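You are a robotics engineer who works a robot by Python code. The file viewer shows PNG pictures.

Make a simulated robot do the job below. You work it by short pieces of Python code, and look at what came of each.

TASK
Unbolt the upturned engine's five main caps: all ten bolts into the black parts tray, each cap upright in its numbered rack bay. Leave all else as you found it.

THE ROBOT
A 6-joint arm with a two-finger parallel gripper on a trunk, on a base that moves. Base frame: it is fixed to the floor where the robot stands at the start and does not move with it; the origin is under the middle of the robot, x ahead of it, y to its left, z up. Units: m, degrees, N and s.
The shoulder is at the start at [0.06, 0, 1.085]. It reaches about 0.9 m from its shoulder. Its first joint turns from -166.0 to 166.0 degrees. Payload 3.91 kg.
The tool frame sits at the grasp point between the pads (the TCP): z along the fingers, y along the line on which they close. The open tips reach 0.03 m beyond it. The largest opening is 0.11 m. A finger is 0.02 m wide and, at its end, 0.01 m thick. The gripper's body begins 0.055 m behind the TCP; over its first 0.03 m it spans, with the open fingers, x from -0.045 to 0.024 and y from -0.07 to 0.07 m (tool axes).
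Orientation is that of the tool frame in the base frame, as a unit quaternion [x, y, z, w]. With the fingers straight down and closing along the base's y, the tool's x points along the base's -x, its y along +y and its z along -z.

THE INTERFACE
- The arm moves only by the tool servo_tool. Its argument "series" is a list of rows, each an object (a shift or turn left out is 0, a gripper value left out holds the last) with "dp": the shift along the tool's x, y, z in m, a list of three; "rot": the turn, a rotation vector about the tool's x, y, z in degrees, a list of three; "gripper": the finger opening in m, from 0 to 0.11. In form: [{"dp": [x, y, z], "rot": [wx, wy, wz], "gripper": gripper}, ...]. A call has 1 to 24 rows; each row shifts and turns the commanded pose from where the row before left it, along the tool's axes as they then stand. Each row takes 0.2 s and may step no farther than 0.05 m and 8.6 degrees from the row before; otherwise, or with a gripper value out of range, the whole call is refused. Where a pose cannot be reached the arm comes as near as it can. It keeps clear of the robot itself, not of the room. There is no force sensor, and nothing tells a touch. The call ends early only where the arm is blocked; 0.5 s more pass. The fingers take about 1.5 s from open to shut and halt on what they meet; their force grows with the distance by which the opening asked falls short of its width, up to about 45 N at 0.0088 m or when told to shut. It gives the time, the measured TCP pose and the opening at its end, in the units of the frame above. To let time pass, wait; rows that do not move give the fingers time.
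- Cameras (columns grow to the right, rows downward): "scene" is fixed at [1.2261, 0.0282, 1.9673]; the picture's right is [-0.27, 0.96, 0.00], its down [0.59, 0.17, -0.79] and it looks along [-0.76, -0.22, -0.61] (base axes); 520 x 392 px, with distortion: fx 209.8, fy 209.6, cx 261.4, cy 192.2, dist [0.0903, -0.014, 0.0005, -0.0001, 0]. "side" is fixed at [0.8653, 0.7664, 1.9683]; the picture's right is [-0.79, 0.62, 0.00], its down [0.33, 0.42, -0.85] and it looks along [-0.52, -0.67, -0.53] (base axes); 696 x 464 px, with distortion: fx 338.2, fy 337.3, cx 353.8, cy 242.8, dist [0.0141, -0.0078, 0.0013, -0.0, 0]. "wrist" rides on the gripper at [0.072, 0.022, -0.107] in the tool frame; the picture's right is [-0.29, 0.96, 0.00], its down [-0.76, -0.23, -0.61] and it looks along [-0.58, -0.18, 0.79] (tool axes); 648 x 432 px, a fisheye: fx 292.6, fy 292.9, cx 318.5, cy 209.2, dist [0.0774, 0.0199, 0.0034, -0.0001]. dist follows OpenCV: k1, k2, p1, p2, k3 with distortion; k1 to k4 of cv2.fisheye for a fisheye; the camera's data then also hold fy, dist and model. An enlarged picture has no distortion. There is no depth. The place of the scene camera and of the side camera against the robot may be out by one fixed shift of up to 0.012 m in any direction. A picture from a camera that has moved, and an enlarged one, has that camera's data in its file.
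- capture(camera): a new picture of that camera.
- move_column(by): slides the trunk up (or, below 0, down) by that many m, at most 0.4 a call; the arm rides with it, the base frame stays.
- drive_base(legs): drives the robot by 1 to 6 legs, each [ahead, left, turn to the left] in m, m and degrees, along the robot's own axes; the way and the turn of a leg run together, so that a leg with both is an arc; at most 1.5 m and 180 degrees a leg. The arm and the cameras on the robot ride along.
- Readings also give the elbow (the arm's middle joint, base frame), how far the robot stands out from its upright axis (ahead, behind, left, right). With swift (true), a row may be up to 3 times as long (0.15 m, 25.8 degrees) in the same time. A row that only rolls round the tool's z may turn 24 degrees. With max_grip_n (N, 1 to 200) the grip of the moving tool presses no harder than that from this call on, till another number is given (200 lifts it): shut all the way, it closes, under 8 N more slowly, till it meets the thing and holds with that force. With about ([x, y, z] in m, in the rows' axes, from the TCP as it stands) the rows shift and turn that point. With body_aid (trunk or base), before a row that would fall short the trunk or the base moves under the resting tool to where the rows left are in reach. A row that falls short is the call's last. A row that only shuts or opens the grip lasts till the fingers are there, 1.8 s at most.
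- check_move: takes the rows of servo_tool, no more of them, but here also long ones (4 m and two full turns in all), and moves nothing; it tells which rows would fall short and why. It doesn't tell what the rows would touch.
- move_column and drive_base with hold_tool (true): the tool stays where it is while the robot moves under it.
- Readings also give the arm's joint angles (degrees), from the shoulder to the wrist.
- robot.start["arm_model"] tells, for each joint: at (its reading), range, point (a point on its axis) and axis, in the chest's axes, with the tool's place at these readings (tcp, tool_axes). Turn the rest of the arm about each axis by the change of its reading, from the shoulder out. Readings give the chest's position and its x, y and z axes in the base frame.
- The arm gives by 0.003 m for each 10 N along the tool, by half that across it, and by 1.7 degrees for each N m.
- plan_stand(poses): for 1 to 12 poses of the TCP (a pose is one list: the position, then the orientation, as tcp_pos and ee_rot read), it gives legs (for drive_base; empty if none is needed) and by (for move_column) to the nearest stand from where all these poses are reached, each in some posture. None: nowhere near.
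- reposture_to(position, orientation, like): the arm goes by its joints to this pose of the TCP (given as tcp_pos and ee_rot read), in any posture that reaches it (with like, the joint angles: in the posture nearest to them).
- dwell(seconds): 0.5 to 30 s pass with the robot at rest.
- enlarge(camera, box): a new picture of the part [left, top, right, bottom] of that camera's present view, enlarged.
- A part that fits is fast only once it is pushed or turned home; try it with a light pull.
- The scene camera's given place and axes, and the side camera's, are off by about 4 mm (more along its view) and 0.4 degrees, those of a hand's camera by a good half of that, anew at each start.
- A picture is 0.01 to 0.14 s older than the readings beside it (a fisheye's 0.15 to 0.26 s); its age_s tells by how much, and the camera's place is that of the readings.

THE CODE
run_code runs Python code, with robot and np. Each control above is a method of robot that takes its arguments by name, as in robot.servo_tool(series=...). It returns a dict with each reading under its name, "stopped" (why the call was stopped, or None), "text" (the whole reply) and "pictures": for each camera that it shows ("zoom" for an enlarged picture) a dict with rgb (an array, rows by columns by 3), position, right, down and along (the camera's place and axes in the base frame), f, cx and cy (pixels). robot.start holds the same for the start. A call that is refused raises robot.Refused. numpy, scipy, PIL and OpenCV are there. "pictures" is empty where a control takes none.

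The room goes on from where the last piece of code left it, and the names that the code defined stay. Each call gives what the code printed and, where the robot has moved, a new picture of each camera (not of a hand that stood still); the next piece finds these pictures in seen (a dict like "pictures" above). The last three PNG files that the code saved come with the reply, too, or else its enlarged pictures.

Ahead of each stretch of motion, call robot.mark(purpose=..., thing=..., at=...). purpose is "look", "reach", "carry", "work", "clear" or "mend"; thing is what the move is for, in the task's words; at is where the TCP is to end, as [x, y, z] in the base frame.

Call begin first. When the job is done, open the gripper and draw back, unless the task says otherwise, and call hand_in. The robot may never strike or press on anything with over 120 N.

Request:
begin()

```text
The code runs in /workdir/runs/start0.
time: 0.0
tcp_pos: [0.3649, -0.2425, 1.1987]
ee_rot: [-0.001, 1.0, 0.0, -0.001]
finger_gap: 0.1101
joint angles: [38.4, 13.2, 0.0, 78.8, -0.1, 88.1, -38.5]
elbow: [0.1012, -0.0354, 1.4456]
trunk travel left (down, up): [-0.525, 0.065]
robot x, y, heading: [-0.0011, 0.0, 0.0]
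stands out: [0.419, 0.296, 0.296, 0.312]
chest position: [0.0003, 0.0012, 1.0846]
chest axes: [[1.0, 0.0, -0.0003], [0.0, 1.0, 0.0], [0.0003, 0.0, 1.0]]
at 0 s; pictures: scene, wrist, side
```

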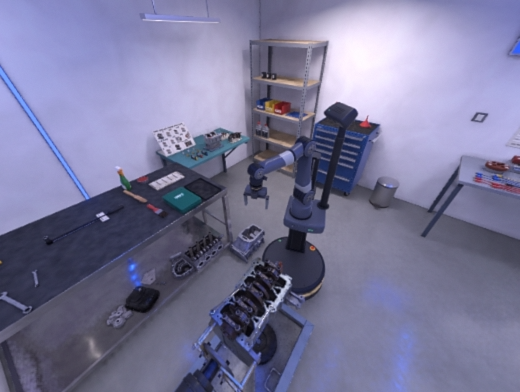

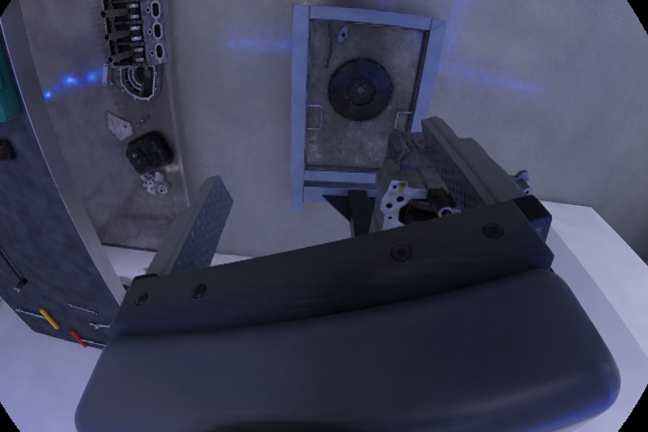

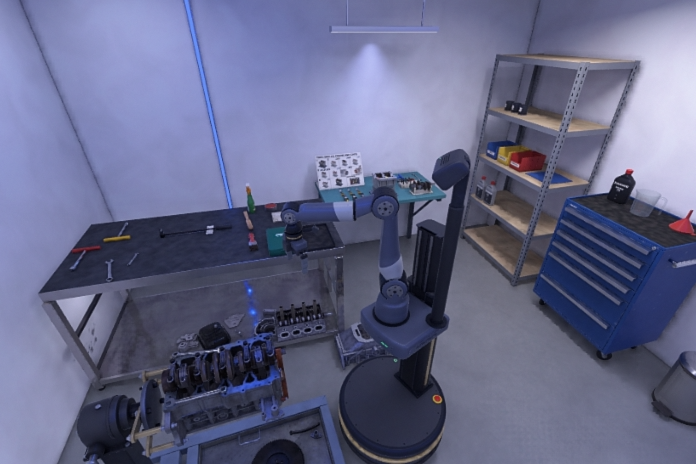

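```python
print(robot.start.keys())
print(robot.start['arm_model'])
print(robot.start['text'])
for k,v in robot.start['pictures'].items():
    print(k,{a:b for a,b in v.items() if a!='rgb'})
from PIL import Image
def zoom(cam,box,name):
    r=robot.enlarge(camera=cam,box=box)
    p=r['pictures']['zoom']
    Image.fromarray(p['rgb']).save(name+'.png')
    return p
z1=zoom('side',[140,310,300,440],'z1')
z2=zoom('scene',[190,245,310,365],'z2')
z3=zoom('side',[300,140,460,240],'z3')
print({a:b for a,b in z1.items() if a!='rgb'}, z1['rgb'].shape)
```

```text
dict_keys(['stopped', 'text', 'time', 'tcp_pos', 'ee_rot', 'finger_gap', 'joint angles', 'elbow', 'trunk travel left (down, up)', 'robot x, y, heading', 'stands out', 'chest position', 'chest axes', 'pictures', 'arm_model'])
{'at': [38.39, 13.23, 0.0, 78.76, -0.07, 88.07, -38.46], 'range': [[-164.0, 164.0], [-84.0, 118.0], [0.0, 0.0], [2.0, 152.0], [-164.0, 164.0], [-115.0, 115.0], [-172.0, 172.0]], 'point': [[0.0598, 0.0, -0.1655], [0.0597, 0.0, 0.0002], [0.0793, -0.0155, 0.1065], [0.102, -0.0336, 0.3614], [0.1854, -0.0996, 0.3277], [0.3644, -0.2414, 0.3199], [0.3643, -0.2415, 0.2499]], 'axis': [[0.0003, 0.0, -1.0], [0.621, 0.7838, 0.0002], [0.0, 0.0, 0.0], [0.621, 0.7838, 0.0002], [0.7834, -0.6206, -0.0344], [0.6209, 0.7839, -0.0011], [-0.0012, -0.0004, -1.0]], 'slides': [False, False, False, False, False, False, False], 'tcp': [0.3642, -0.2415, 0.1149], 'tool_axes': [[-1.0, -0.0014, 0.0012], [-0.0014, 1.0, -0.0004], [-0.0012, -0.0004, -1.0]]}
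time: 0.0
tcp_pos: [0.3649, -0.2425, 1.1987]
ee_rot: [-0.001, 1.0, 0.0, -0.001]
finger_gap: 0.1101
joint angles: [38.4, 13.2, 0.0, 78.8, -0.1, 88.1, -38.5]
elbow: [0.1012, -0.0354, 1.4456]
trunk travel left (down, up): [-0.525, 0.065]
robot x, y, heading: [-0.0011, 0.0, 0.0]
stands out: [0.419, 0.296, 0.296, 0.312]
chest position: [0.0003, 0.0012, 1.0846]
chest axes: [[1.0, 0.0, -0.0003], [0.0, 1.0, 0.0], [0.0003, 0.0, 1.0]]
scene {'position': array([1.2261, 0.0282, 1.9673]), 'right': array([-0.2714,  0.9625,  0.    ]), 'down': array([ 0.586 ,  0.1653, -0.7933]), 'along': array([-0.7635, -0.2153, -0.6089]), 'f': 209.8, 'cx': 261.4, 'cy': 192.2, 'fy': 209.6, 'dist': array([ 0.0903, -0.014 ,  0.0005, -0.0001,  0.    ]), 'model': 'radial', 'age_s': 0.041}
wrist {'position': array([ 0.293 , -0.2206,  1.3059]), 'right': array([ 2.890e-01,  9.574e-01, -6.000e-04]), 'down': array([ 0.7608, -0.2293,  0.6071]), 'along': array([ 0.5811, -0.1758, -0.7946]), 'f': 292.6, 'cx': 318.5, 'cy': 209.2, 'fy': 292.9, 'dist': array([ 0.0774,  0.0199,  0.0034, -0.0001]), 'model': 'fisheye', 'age_s': 0.194}
side {'position': array([0.8653, 0.7664, 1.9683]), 'right': array([-0.7872,  0.6167,  0.    ]), 'down': array([ 0.3281,  0.4188, -0.8467]), 'along': array([-0.5222, -0.6665, -0.5321]), 'f': 338.2, 'cx': 353.8, 'cy': 242.8, 'fy': 337.3, 'dist': array([ 0.0141, -0.0078,  0.0013, -0.    ,  0.    ]), 'model': 'radial', 'age_s': 0.027}
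{'position': array([0.8653, 0.7664, 1.9683]), 'right': array([-0.7872,  0.6167,  0.    ]), 'down': array([ 0.3281,  0.4188, -0.8467]), 'along': array([-0.5222, -0.6665, -0.5321]), 'f': 1199.6, 'cx': 820.0, 'cy': -237.3, 'age_s': 0.027} (460, 696, 3)
at 0 s; pictures: z1.png, z2.png, z3.png
```

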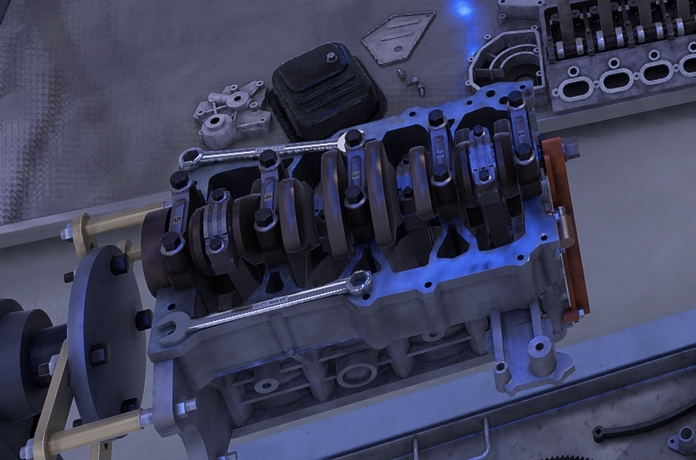

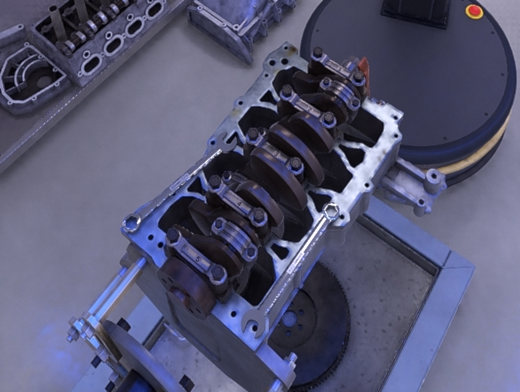

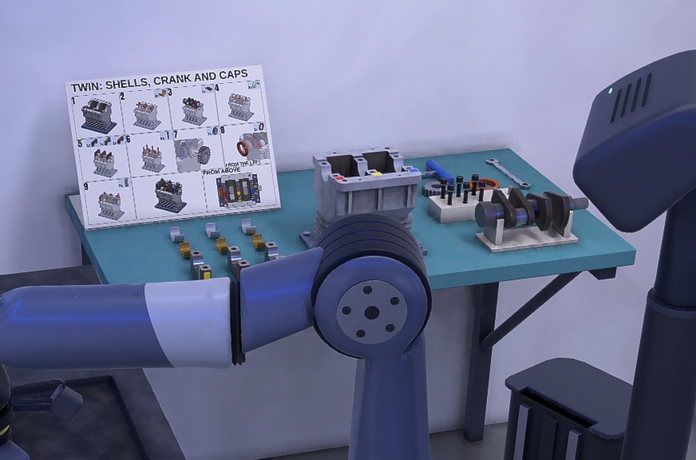

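```python
z4=zoom('scene',[110,155,230,235],'z4')
z5=zoom('side',[220,180,350,270],'z5')
z6=zoom('side',[50,205,240,300],'z6')
```

```text
at 0 s; pictures: z4.png, z5.png, z6.png
```

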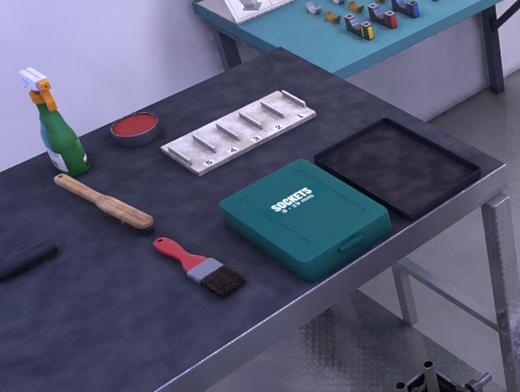

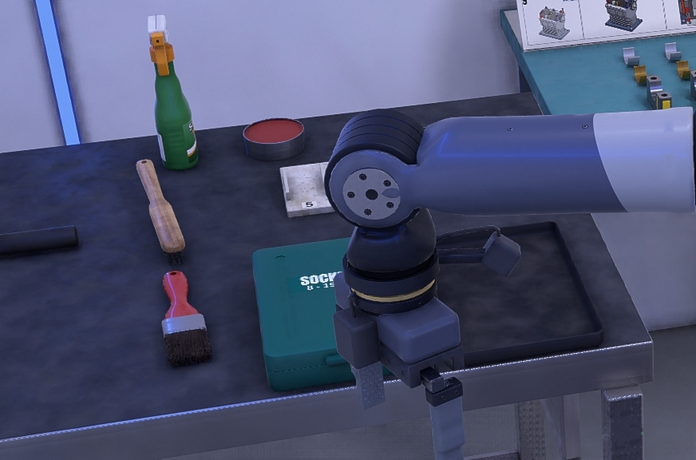

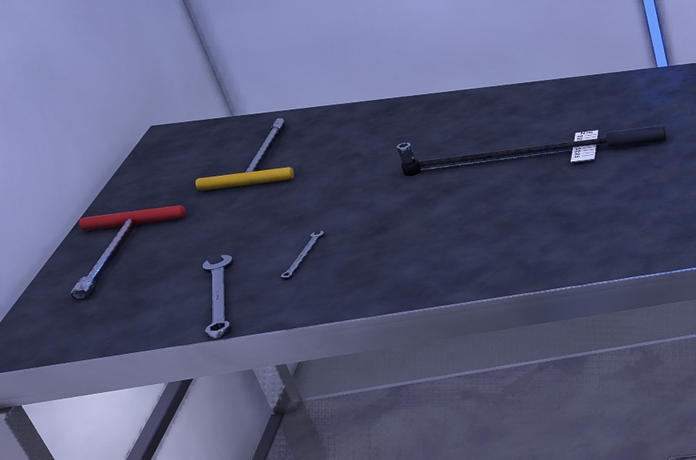

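```python
a=zoom('side',[160,340,230,400],'z1')
b=zoom('side',[215,325,285,385],'z2')
c=zoom('scene',[210,290,270,345],'z3')
```

```text
at 0 s; pictures: z1.png, z2.png, z3.png
```

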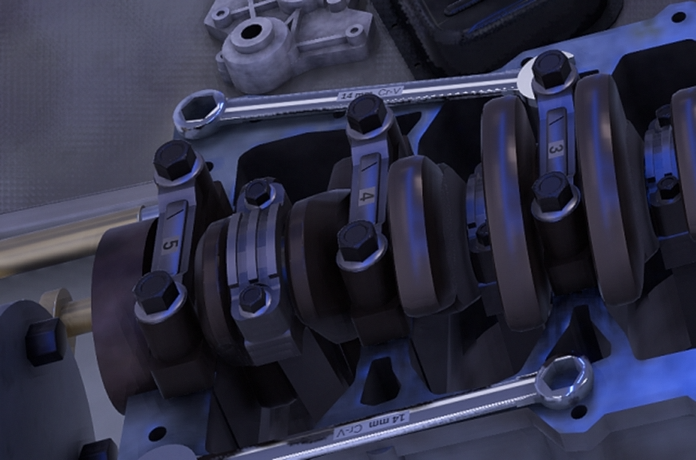

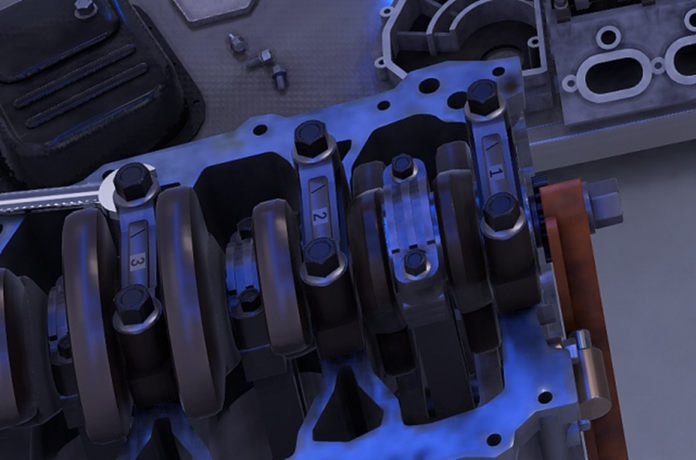

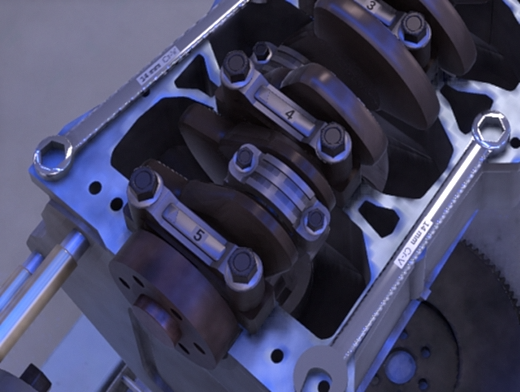

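```python
d=zoom('scene',[240,255,300,305],'z4')
e=zoom('side',[150,215,240,250],'z5')
f=zoom('side',[60,215,150,290],'z6')
```

```text
at 0 s; pictures: z4.png, z5.png, z6.png
```

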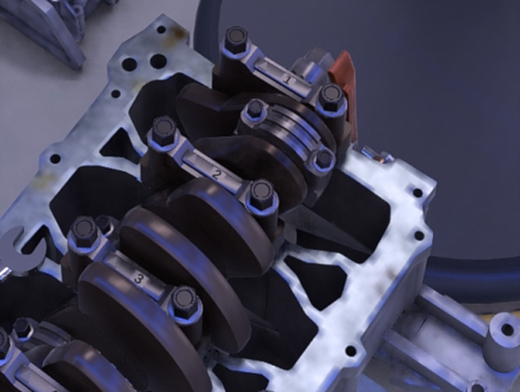

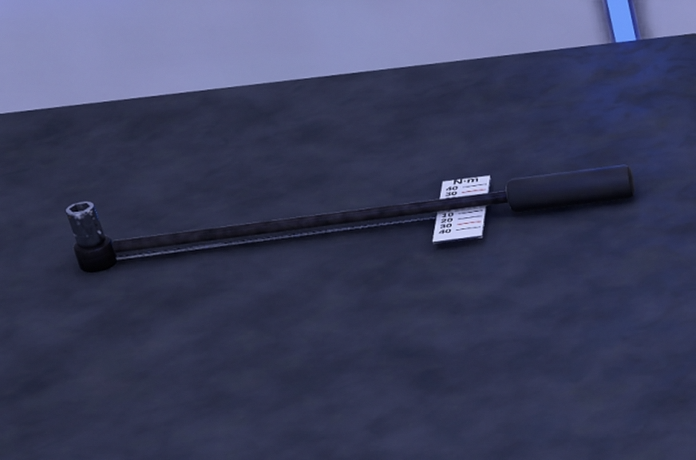

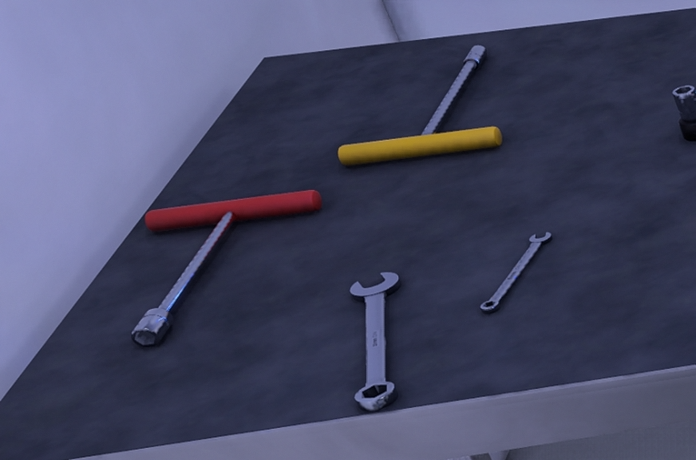

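```python
import cv2
from scipy.spatial.transform import Rotation as Rot
np.set_printoptions(precision=4,suppress=True,linewidth=160)
def ray(p,u,v):
    if 'dist' in p and p.get('dist') is not None:
        K=np.array([[p['f'],0,p['cx']],[0,p.get('fy',p['f']),p['cy']],[0,0,1.]])
        pt=np.array([[[u,v]]],float)
        if p['model']=='fisheye':
            x,y=cv2.fisheye.undistortPoints(pt,K,np.array(p['dist'],float))[0,0]
        else:
            x,y=cv2.undistortPoints(pt,K,np.array(p['dist'],float))[0,0]
    else:
        x=(u-p['cx'])/p['f'];y=(v-p['cy'])/p.get('fy',p['f'])
    d=np.array(p['along'])+x*np.array(p['right'])+y*np.array(p['down'])
    return np.array(p['position'],float),d/np.linalg.norm(d)
def tri(*rays):
    A=np.zeros((3,3));b=np.zeros(3)
    for o,d in rays:
        M=np.eye(3)-np.outer(d,d);A+=M;b+=M@o
    X=np.linalg.solve(A,b)
    res=[np.linalg.norm(np.cross(X-o,d)) for o,d in rays]
    return X,np.array(res)
def onz(p,u,v,z):
    o,d=ray(p,u,v);return o+d*(z-o[2])/d[2]
def proj(p,X):
    X=np.atleast_2d(np.array(X,float))-np.array(p['position'])
    c=np.stack([X@p['right'],X@p['down'],X@p['along']],1)
    if 'dist' in p:
        K=np.array([[p['f'],0,p['cx']],[0,p.get('fy',p['f']),p['cy']],[0,0,1.]])
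        if p['model']=='fisheye':
            return cv2.fisheye.projectPoints(c[:,None,:],np.zeros(3),np.zeros(3),K,np.array(p['dist'],float))[0][:,0]
        return cv2.projectPoints(c,np.zeros(3),np.zeros(3),K,np.array(p['dist'],float))[0][:,0]
    return np.stack([p['cx']+p['f']*c[:,0]/c[:,2],p['cy']+p.get('fy',p['f'])*c[:,1]/c[:,2]],1)
pts={'5a':((a,175,155),(c,143,181)),'5b':((a,156,287),(c,243,263)),
'4a':((a,366,109),(c,237,63)),'4b':((a,357,238),(c,333,136)),
'3a':((b,133,179),(d,83,229)),'3b':((b,132,301),(d,184,298)),
'2a':((b,311,134),(d,163,127)),'2b':((b,321,252),(d,262,191)),
'1a':((b,482,92),(d,235,36)),'1b':((b,501,208),(d,332,94)),
'ringA':((a,200,108),(c,53,155)),'ringB':((a,564,376),(c,491,129))}
P0={}
for k,v in pts.items():
    X,r=tri(*[ray(*w) for w in v]);P0[k]=X;print(k,X,r)
```

```text
5a [ 0.8776 -0.2331  1.0004] [0.0015 0.0015]
5b [ 0.9021 -0.1633  1.0017] [0.0012 0.0012]
4a [ 0.8013 -0.2051  1.0019] [0.0019 0.0019]
4b [ 0.8258 -0.1365  1.0014] [0.0021 0.0021]
3a [ 0.7248 -0.1795  0.9995] [0.0022 0.0022]
3b [ 0.7499 -0.1099  1.0018] [0.0022 0.0022]
2a [ 0.6484 -0.1525  1.001 ] [0.0022 0.0022]
2b [ 0.6732 -0.0828  1.0019] [0.0017 0.0017]
1a [ 0.5726 -0.1258  1.0015] [0.0022 0.0022]
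1b [ 0.5971 -0.0557  1.0015] [0.002 0.002]
ringA [ 0.8615 -0.3042  0.9528] [0.0016 0.0016]
ringB [ 0.7748 -0.0534  0.9522] [0.0017 0.0017]
at 0 s; pictures: none, as the robot has not moved
```

```python
g=zoom('scene',[143,166,190,196],'z1')
h=zoom('side',[260,198,340,258],'z2')
i_=zoom('scene',[175,170,230,210],'z3')
```

```text
at 0 s; pictures: z1.png, z2.png, z3.png
```

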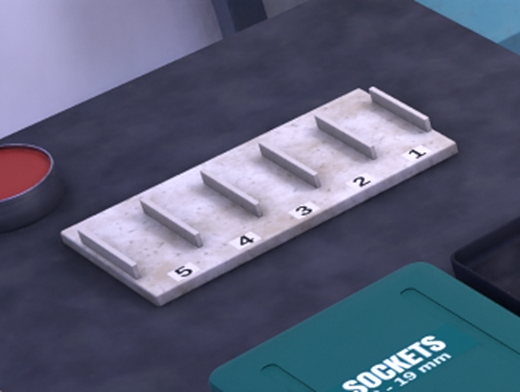

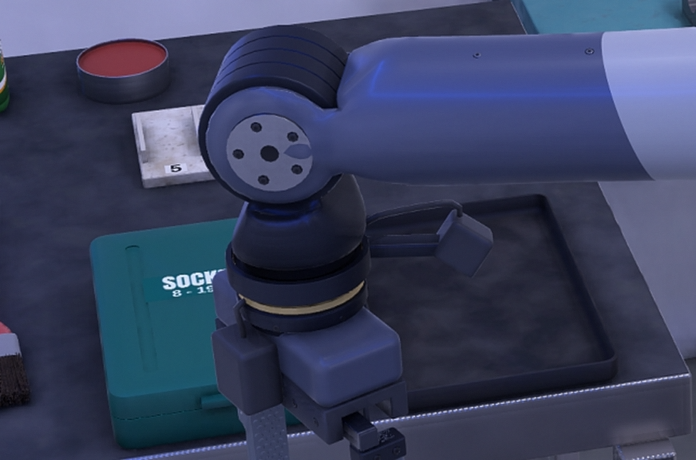

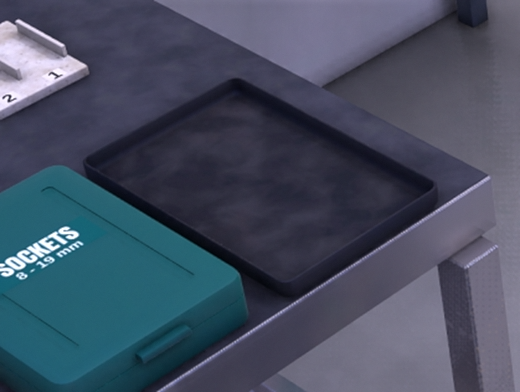

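```python
pts={'rack5front':((g,159,296),(h,143,180)),'rack5back':((g,61,232),(h,132,113)),'lab5':((g,184,271),(h,176,168)),
'trayFarR':((i_,235,77),(h,545,194)),'trayNearR':((i_,438,185),(h,618,358)),'benchcorner':((i_,490,176),(h,690,375)),
'benchfar':((z4,281,47),(h,511,1))}
for k,v in pts.items():
    X,r=tri(*[ray(*w) for w in v]);P0[k]=X;print(k,X,r)
zb=P0['rack5front'][2]
for n,uv in {'l5':(184,271),'l4':(246,240),'l3':(305,210),'l2':(362,181),'l1':(417,153),'c1':(456,143),'c2':(360,88),'c3':(61,232),'c4':(159,296)}.items():
    print(n,onz(g,*uv,zb))
zt=P0['trayFarR'][2]
for uv in [(235,77),(438,185),(287,284),(84,161)]: print(onz(i_,*uv,zt))
S0=robot.start['pictures']
for uv in [(40,293),(344,246),(91,225)]: print('bench',onz(S0['side'],*uv,P0['benchcorner'][2]))
```

```text
rack5front [-0.0095 -1.2956  0.7992] [0.0063 0.0063]
rack5back [-0.0659 -1.4329  0.7971] [0.006 0.006]
lab5 [-0.046  -1.3     0.7978] [0.0059 0.0059]
trayFarR [-0.2877 -1.0274  0.8047] [0.0053 0.0053]
trayNearR [-0.1723 -0.7479  0.8065] [0.0038 0.0038]
benchcorner [-0.2265 -0.7196  0.7834] [0.0047 0.0047]
benchfar [-0.5287 -1.4519  0.7822] [0.0068 0.0068]
l5 [-0.0527 -1.3054  0.7992]
l4 [-0.1037 -1.2836  0.7992]
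l3 [-0.1546 -1.2625  0.7992]
l2 [-0.2055 -1.2415  0.7992]
l1 [-0.2563 -1.2206  0.7992]
c1 [-0.2794 -1.1967  0.7992]
c2 [-0.3356 -1.3294  0.7992]
c3 [-0.072  -1.4381  0.7992]
c4 [-0.0182 -1.3032  0.7992]
[-0.296  -1.0328  0.8047]
[-0.1801 -0.7521  0.8047]
[-0.0047 -0.8211  0.8047]
[-0.1224 -1.1019  0.8047]
bench [ 1.3193 -1.3522  0.7834]
bench [-0.2234 -0.7262  0.7834]
bench [ 1.0324 -2.0691  0.7834]
at 0 s; pictures: none, as the robot has not moved
```

```python
fl1=zoom('scene',[160,200,340,392],'z1')
fl2=zoom('side',[130,280,460,464],'z2')
fl3=zoom('side',[255,335,305,405],'z3')
```

```text
at 0 s; pictures: z1.png, z2.png, z3.png
```

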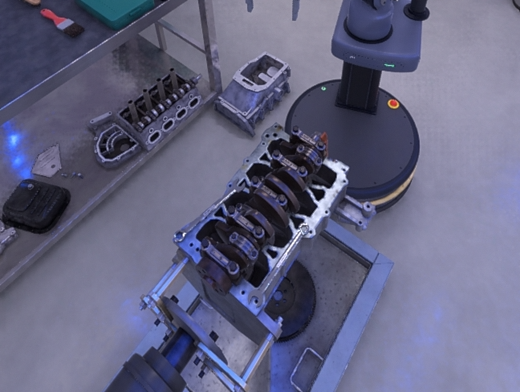

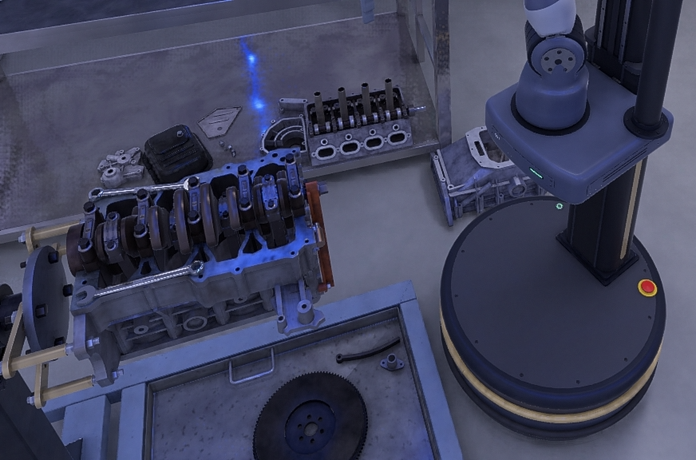

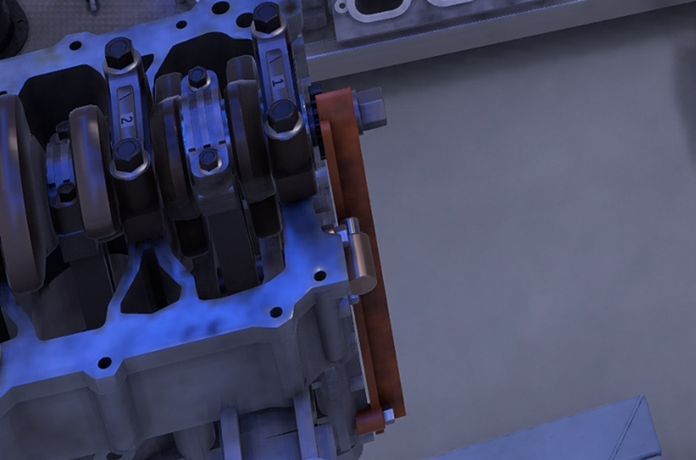

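```python
from PIL import ImageDraw
def ortho(p,z,x0,x1,y0,y1,res):
    xs=np.arange(x0,x1,res);ys=np.arange(y1,y0,-res)
    XX,YY=np.meshgrid(xs,ys)
    uv=proj(p,np.stack([XX.ravel(),YY.ravel(),np.full(XX.size,z)],1)).astype(np.float32)
    return cv2.remap(p['rgb'],uv[:,0].reshape(XX.shape),uv[:,1].reshape(XX.shape),cv2.INTER_CUBIC)
def grid(im,x0,x1,y0,y1,res,step):
    I=Image.fromarray(im);D=ImageDraw.Draw(I)
    for x in np.arange(np.ceil(x0/step)*step,x1,step):
        D.line([((x-x0)/res,0),((x-x0)/res,im.shape[0])],fill=(255,255,0),width=1);D.text(((x-x0)/res+2,2),'%.2f'%x)
    for y in np.arange(np.ceil(y0/step)*step,y1,step):
        D.line([(0,(y1-y)/res),(im.shape[1],(y1-y)/res)],fill=(255,255,0),width=1);D.text((2,(y1-y)/res+2),'%.2f'%y)
    return I
def br(im,g=0.7): return (255*(im/255.)**g).astype(np.uint8)
B=(-0.8,1.4,-1.5,0.6,0.0025)
grid(br(ortho(S0['scene'],0.0,*B)),*B,0.2).save('o1.png')
grid(br(ortho(S0['side'],0.0,*B)),*B,0.2).save('o2.png')
for n,(u1,u2) in {'standcornerR':((fl2,411,281),(fl1,350,225)),'sumpA':((fl2,450,226),(fl1,252,136)),'sumpB':((fl2,432,155),(fl1,217,100))}.items():
    print(n,tri(ray(*u1),ray(*u2)))
W0=S0['wrist']
for z in (0.1,0.15):
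  for uv in [(293,6),(445,20),(292,208)]: print(z,onz(W0,*uv,z))
  for uv in [(411,281),(470,460),(45,400)]: print('side',z,onz(fl2,*uv,z))
  for uv in [(393,262)]: print('scene',z,onz(fl1,*uv,z))
```

```text
standcornerR (array([0.4977, 0.0276, 0.6284]), array([0.081, 0.081]))
sumpA (array([-0.0319, -0.4912, -0.0482]), array([0.0057, 0.0057]))
sumpB (array([-0.1156, -0.7049,  0.0538]), array([0.0097, 0.0097]))
0.1 [ 0.2467 -0.3054  0.1   ]
0.1 [0.4367 0.2455 0.1   ]
0.1 [ 1.1278 -0.6166  0.1   ]
side 0.1 [ 0.2371 -0.3152  0.1   ]
side 0.1 [0.3837 0.1461 0.1   ]
side 0.1 [ 1.1299 -0.6059  0.1   ]
scene 0.1 [0.4227 0.2272 0.1   ]
0.15 [ 0.2486 -0.3019  0.15  ]
0.15 [0.4308 0.2262 0.15  ]
0.15 [ 1.0932 -0.6002  0.15  ]
side 0.15 [ 0.2539 -0.2863  0.15  ]
side 0.15 [0.3966 0.1627 0.15  ]
side 0.15 [ 1.1228 -0.5691  0.15  ]
scene 0.15 [0.4442 0.2219 0.15  ]
at 0 s; pictures: o1.png, o2.png
```

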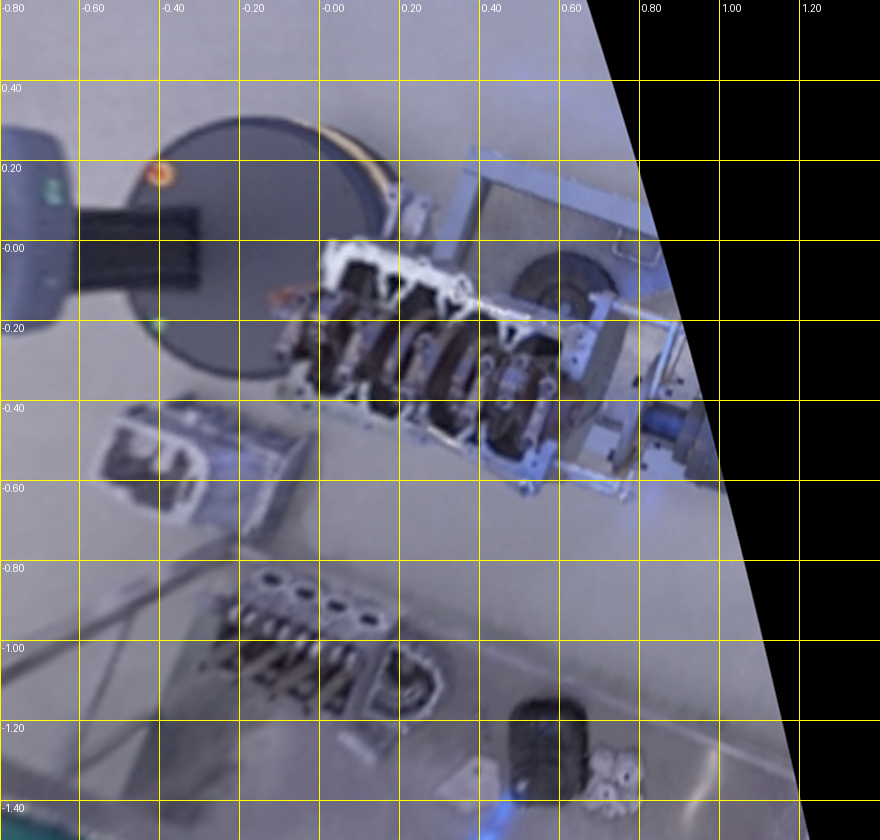

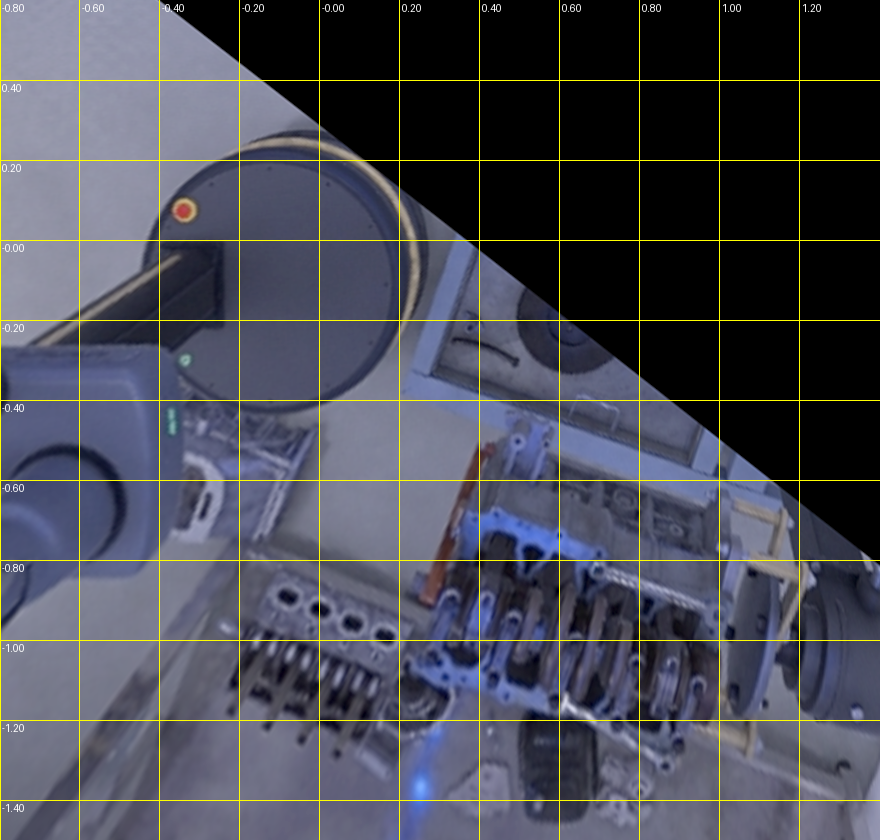

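```python
t1=zoom('scene',[145,110,285,215],'z1')
t2=zoom('side',[300,150,560,320],'z2')
t3=zoom('scene',[205,195,285,270],'z3')
```

```text
at 0 s; pictures: z1.png, z2.png, z3.png
```

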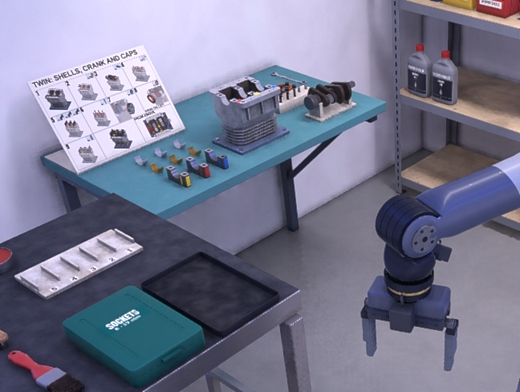

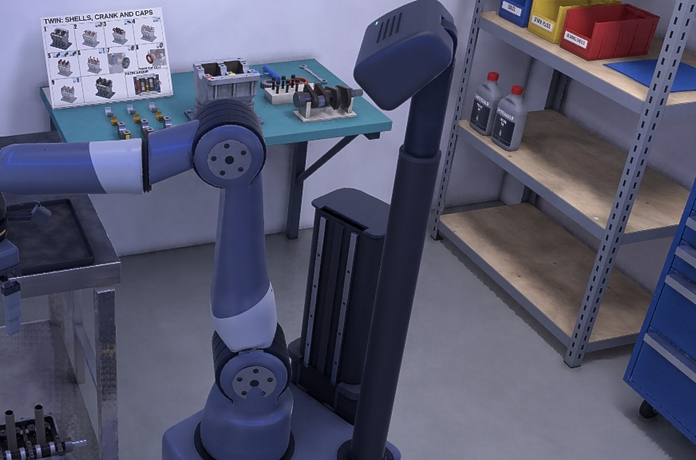

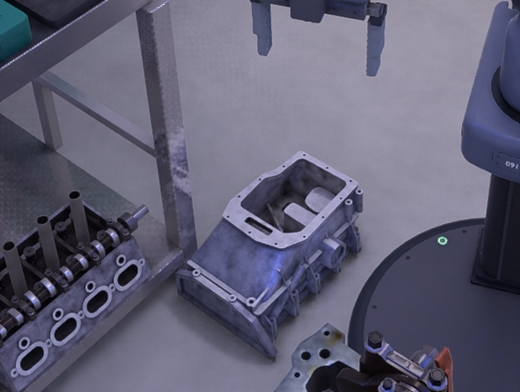

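```python
X,r=tri(ray(t1,386,101),ray(t2,392,121));print('teal front right',X,r);ztl=X[2]
print('teal back left',tri(ray(t1,41,156),ray(t2,40,87)))
print('teal front',onz(t1,160,211,ztl),onz(t2,66,142,ztl),onz(t1,277,65,ztl))
print('shelf feet',onz(t2,573,366,0),onz(t2,436,240,0),onz(t1,400,196,0))
print('cart wheel',onz(t2,648,418,0),onz(S0['side'],603,359,0))
print('sump',onz(t3,274,360,0),onz(t3,180,292,0),onz(t3,360,250,0),onz(t3,359,182,0.13),onz(t3,302,152,0.13),onz(t3,359,182,0.1),onz(t3,302,152,0.1))
print('bench leg',onz(t3,192,262,0))
print('bin',onz(S0['scene'],380,207,0))
print('wall',onz(t2,130,255,0),onz(t2,285,240,0))
B=(-2.2,1.8,-2.2,1.4,0.004)
grid(br(ortho(S0['scene'],0.0,*B)),*B,0.5).save('o1.png')
AM=robot.start['arm_model']
def fk(q):
    # q: 7 joint angles -> tcp, axes in chest frame
    T=np.eye(4)
    for qi,a0,p,ax in zip(q,AM['at'],AM['point'],AM['axis']):
        ax=np.array(ax)
        if np.linalg.norm(ax)<.5: continue
        R=Rot.from_rotvec(ax/np.linalg.norm(ax)*np.radians(qi-a0)).as_matrix()
        M=np.eye(4);M[:3,:3]=R;M[:3,3]=np.array(p)-R@np.array(p);T=T@M
    return T[:3,:3]@np.array(AM['tcp'])+T[:3,3],T[:3,:3]@np.array(AM['tool_axes']).T
for q4 in (2,10,20,30):
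    print(q4,[np.round(fk([0,q2,0,q4,0,180-q2-q4,0])[0],3) for q2 in (70,80,90)])
```

```text
teal front right [-1.4836 -0.9063  0.7449] [0.0072 0.0072]
teal back left (array([-0.729 , -1.8703,  0.7472]), array([0.0086, 0.0086]))
teal front [-0.5368 -1.3104  0.7449] [-0.5376 -1.4221  0.7449] [-1.7332 -1.4717  0.7449]
shelf feet [-1.7583 -0.2262  0.    ] [-2.0728 -1.0197  0.    ] [-2.0652 -1.0513  0.    ]
cart wheel [-1.7057  0.0582  0.    ] [-1.4991  0.5934  0.    ]
sump [-0.0025 -0.4692  0.    ] [-0.1054 -0.7163  0.    ] [-0.3188 -0.3746  0.    ] [-0.3979 -0.3994  0.13  ] [-0.4506 -0.5482  0.13  ] [-0.4244 -0.4064  0.1   ] [-0.4779 -0.5576  0.1   ]
bench leg [-0.1867 -0.7216  0.    ]
bin [-1.3622  0.9955  0.    ]
wall [-1.0018 -1.711   0.    ] [-1.579  -1.4065  0.    ]
2 [array([0.72 , 0.   , 0.023]), array([ 0.75 ,  0.   , -0.095]), array([ 0.759,  0.   , -0.216])]
10 [array([ 0.728,  0.   , -0.023]), array([ 0.749,  0.   , -0.142]), array([ 0.75 ,  0.   , -0.262])]
20 [array([ 0.728,  0.   , -0.082]), array([ 0.739,  0.   , -0.2  ]), array([ 0.729,  0.   , -0.318])]
30 [array([ 0.717,  0.   , -0.14 ]), array([ 0.719,  0.   , -0.255]), array([ 0.7  ,  0.   , -0.369])]
at 0 s; pictures: o1.png
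```

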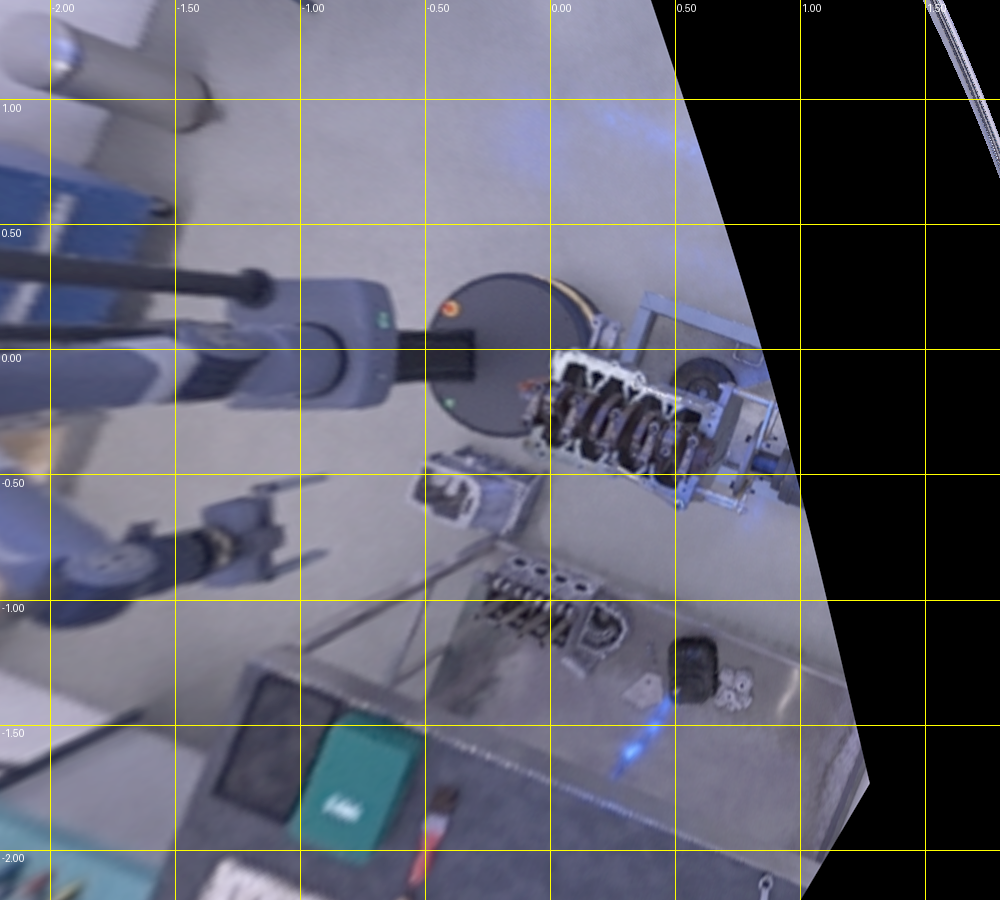

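```python
import time
from scipy.spatial.transform import Slerp
R0=np.array([[-1,0,0],[0,1,0],[0,0,-1.]])
def Rz(a): return Rot.from_euler('z',a,degrees=True).as_matrix()
def Rdown(psi): return Rz(psi)@R0
class St: pass
S=St()
def upd(r):
    S.r=r;S.p=np.array(r['tcp_pos'],float);S.R=Rot.from_quat(r['ee_rot']).as_matrix();S.gap=r['finger_gap'];S.q=np.array(r['joint angles']);S.base=np.array(r['robot x, y, heading']);S.t=r['time']
    return r
upd(robot.start);S.cp=S.p.copy();S.cR=S.R.copy()
def yaw(R): 
    M=R@R0.T;return np.degrees(np.arctan2(M[1,0]-M[0,1],M[0,0]+M[1,1]))
def show(tag=''):
    print(tag,'t %.1f'%S.t,'p',S.p,'yaw %.1f'%yaw(S.R),'z',S.R[:,2],'gap %.4f'%S.gap,'q',S.q,'base',S.base,'stop',S.r['stopped'],'| cmd-meas mm',np.round((S.cp-S.p)*1e3,1),'deg',np.round(Rot.from_matrix(S.cR@S.R.T).as_rotvec(degrees=True),1))
def mkrows(poses,p=None,R=None):
    p=S.cp if p is None else p;R=S.cR if R is None else R
    rows=[]
    for (pn,Rn,g) in poses:
        row={'dp':[float(x) for x in R.T@(pn-p)],'rot':[float(x) for x in Rot.from_matrix(R.T@Rn).as_rotvec(degrees=True)]}
        if g is not None: row['gripper']=float(g)
        rows.append(row);p,R=pn,Rn
    return rows
def seg(p0,Ra,p1,Rb,g=None,step=0.045,ang=8.0,n=None):
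    p1=np.array(p1,float)
    rv=Rot.from_matrix(Ra.T@Rb).as_rotvec()
    if n is None: n=max(1,int(np.ceil(max(np.linalg.norm(p1-p0)/step,np.degrees(np.linalg.norm(rv))/ang)-1e-9)))
    return [(p0+(p1-p0)*k/n,Ra@Rot.from_rotvec(rv*k/n).as_matrix(),g) for k in range(1,n+1)]
def path(wps,p=None,R=None):
    p=S.cp if p is None else p;R=S.cR if R is None else R
    out=[]
    for w in wps:
        kw=w[2] if len(w)>2 else {}
        out+=seg(p,R,w[0],w[1],**kw);p,R=np.array(w[0],float),w[1]
    return out
def play(poses,**kw):
    nch=int(np.ceil(len(poses)/24));sz=int(np.ceil(len(poses)/nch))
    for k in range(0,len(poses),sz):
        ch=poses[k:k+sz]
        r=upd(robot.servo_tool(series=mkrows(ch),**kw))
        S.cp,S.cR=ch[-1][0].copy(),ch[-1][1].copy()
        if r['stopped']:
            print('STOPPED',r['text']);return False
    return True
def check(poses):
    return robot.check_move(series=mkrows(poses))['text']
def save(p,name,g=0.75): Image.fromarray(br(p['rgb'],g)).save(name+'.png')
def zoomat(cam,X,half,name=None,ref=None,g=0.75):
    ref=ref or (robot.capture(camera=cam)['pictures'][cam])
    u,v=proj(ref,X)[0];H,W=ref['rgb'].shape[:2]
    hw=half*W/H
    box=[int(max(0,u-hw)),int(max(0,v-half)),int(min(W,u+hw)),int(min(H,v+half))]
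    p=robot.enlarge(camera=cam,box=box)['pictures']['zoom']
    if name: save(p,name,g)
    return p
U=(P0['5a']+P0['5b']-P0['1a']-P0['1b']);U[2]=0;U/=np.linalg.norm(U);V=np.array([-U[1],U[0],0]);print(U,np.degrees(np.arctan2(U[1],U[0])))
ims=[]
for cam in ('scene','side'):
    row=[]
    for k in ['1a','1b','2a','2b','3a','3b','4a','4b','5a','5b']:
        p=zoomat(cam,P0[k],15,ref=S0[cam]);X=P0[k]
        row.append(br(ortho(p,1.001,X[0]-.015,X[0]+.0149,X[1]-.0149,X[1]+.015,0.0002),0.5)[:149,:149])
    ims.append(np.hstack(row[:5]));ims.append(np.hstack(row[5:]))
Image.fromarray(np.vstack(ims)).save('o1.png')
```

```text
[ 0.9432 -0.3323  0.    ] -19.40810041055662
at 0 s; pictures: o1.png
```

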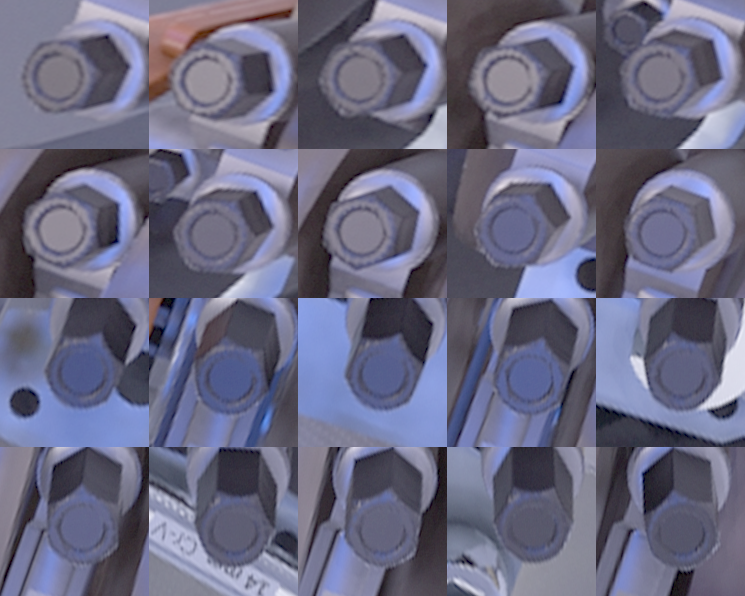

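```python
tgt=np.array([0.597,-0.057,1.105])
poses=path([(tgt,Rdown(-110),dict(g=0.03))])
print(check(poses))
robot.mark(purpose='reach',thing='cap 1 bolt',at=[0.597,-0.057,1.023])
play(poses);show()
w1=robot.capture(camera='wrist')['pictures']['wrist']
print({k:v for k,v in w1.items() if k!='rgb'})
wa=zoomat('wrist',P0['1b'],36,'z1',ref=w1)
wb=zoomat('wrist',(P0['2a']+P0['2b'])/2,90,'z2',ref=w1)
```

```text
every row is in reach
 t 3.9 p [ 0.5959 -0.0541  1.1068] yaw -110.1 z [ 0.0028 -0.0005 -1.    ] gap 0.0302 q [  5.9  39.4   0.   57.9   0.   82.4 104.2] base [-0.0011  0.      0.    ] stop None | cmd-meas mm [ 1.1 -2.9 -1.8] deg [0.  0.2 0.1]
{'position': array([0.6407, 0.0045, 1.2139]), 'right': array([ 0.7994, -0.6009,  0.0052]), 'down': array([-0.4801, -0.6334,  0.607 ]), 'along': array([-0.3614, -0.4878, -0.7947]), 'f': 292.6, 'cx': 318.5, 'cy': 209.2, 'fy': 292.9, 'dist': array([ 0.0774,  0.0199,  0.0034, -0.0001]), 'model': 'fisheye', 'age_s': 0.186}
at 4 s; pictures: scene, wrist, side, z1.png, z2.png
```

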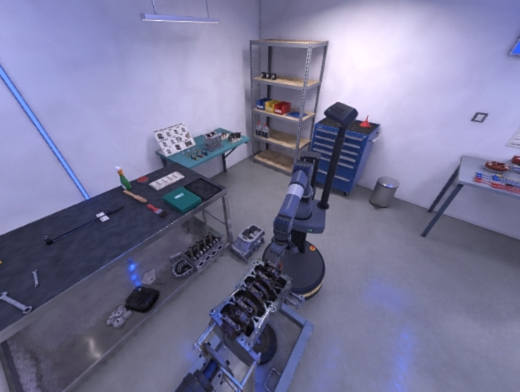

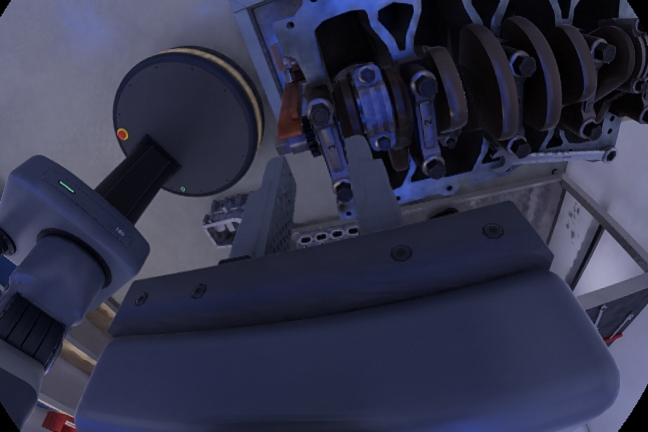

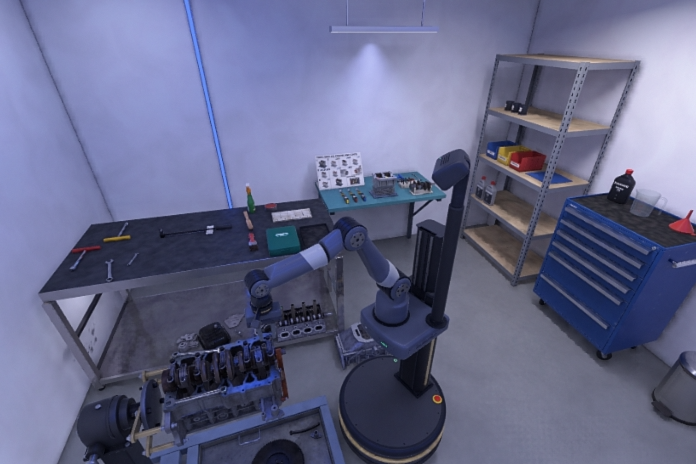

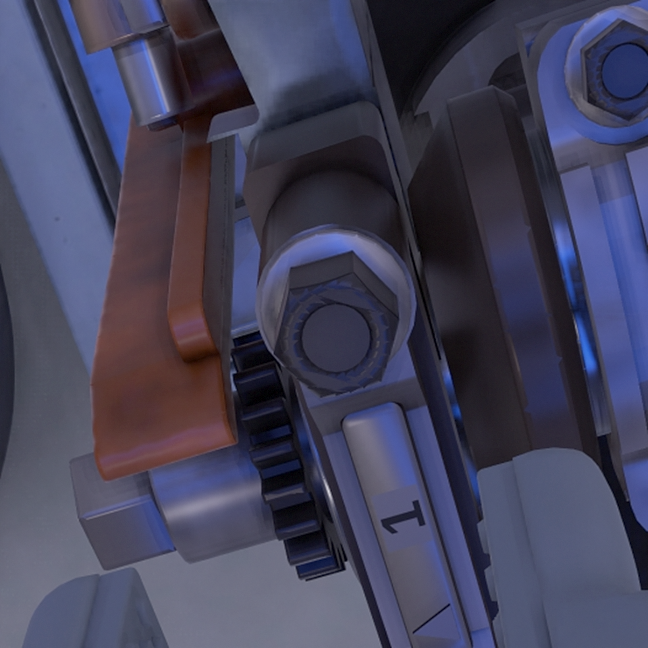

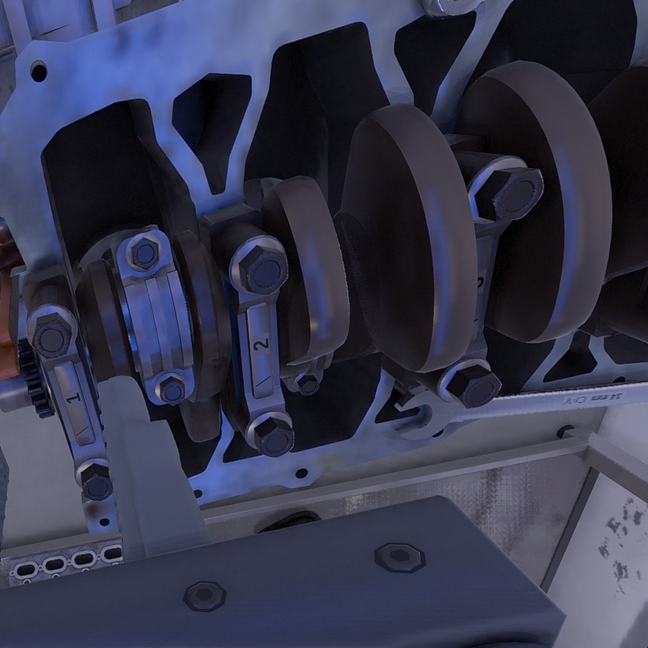

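```python
def head_ortho(p,X,z,half=0.015,res=0.0001,g=0.5):
    n=int(round(2*half/res))
    xs=X[0]+(np.arange(n)-n/2+.5)*res;ys=X[1]-(np.arange(n)-n/2+.5)*res
    XX,YY=np.meshgrid(xs,ys)
    uv=proj(p,np.stack([XX.ravel(),YY.ravel(),np.full(XX.size,z)],1)).astype(np.float32)
    im=cv2.remap(p['rgb'],uv[:,0].reshape(XX.shape),uv[:,1].reshape(XX.shape),cv2.INTER_CUBIC)
    im=im.astype(float);im=im/np.percentile(im,99)
    return (255*np.clip(im,0,1)**0.7).astype(np.uint8)
keys=['1a','1b','2a','2b','3a','3b','4a','4b']
WZ={k:zoomat('wrist',P0[k],36,ref=w1) for k in keys}
ims=[head_ortho(WZ[k],P0[k],1.001) for k in keys]
Image.fromarray(np.vstack([np.hstack(ims[:4]),np.hstack(ims[4:])])).save('o1.png')
rk=zoom('side',[262,200,322,232],'z2')
print(robot.capture(camera='wrist')['text'])
```

```text
taken
at 4 s; pictures: o1.png, z2.png
```

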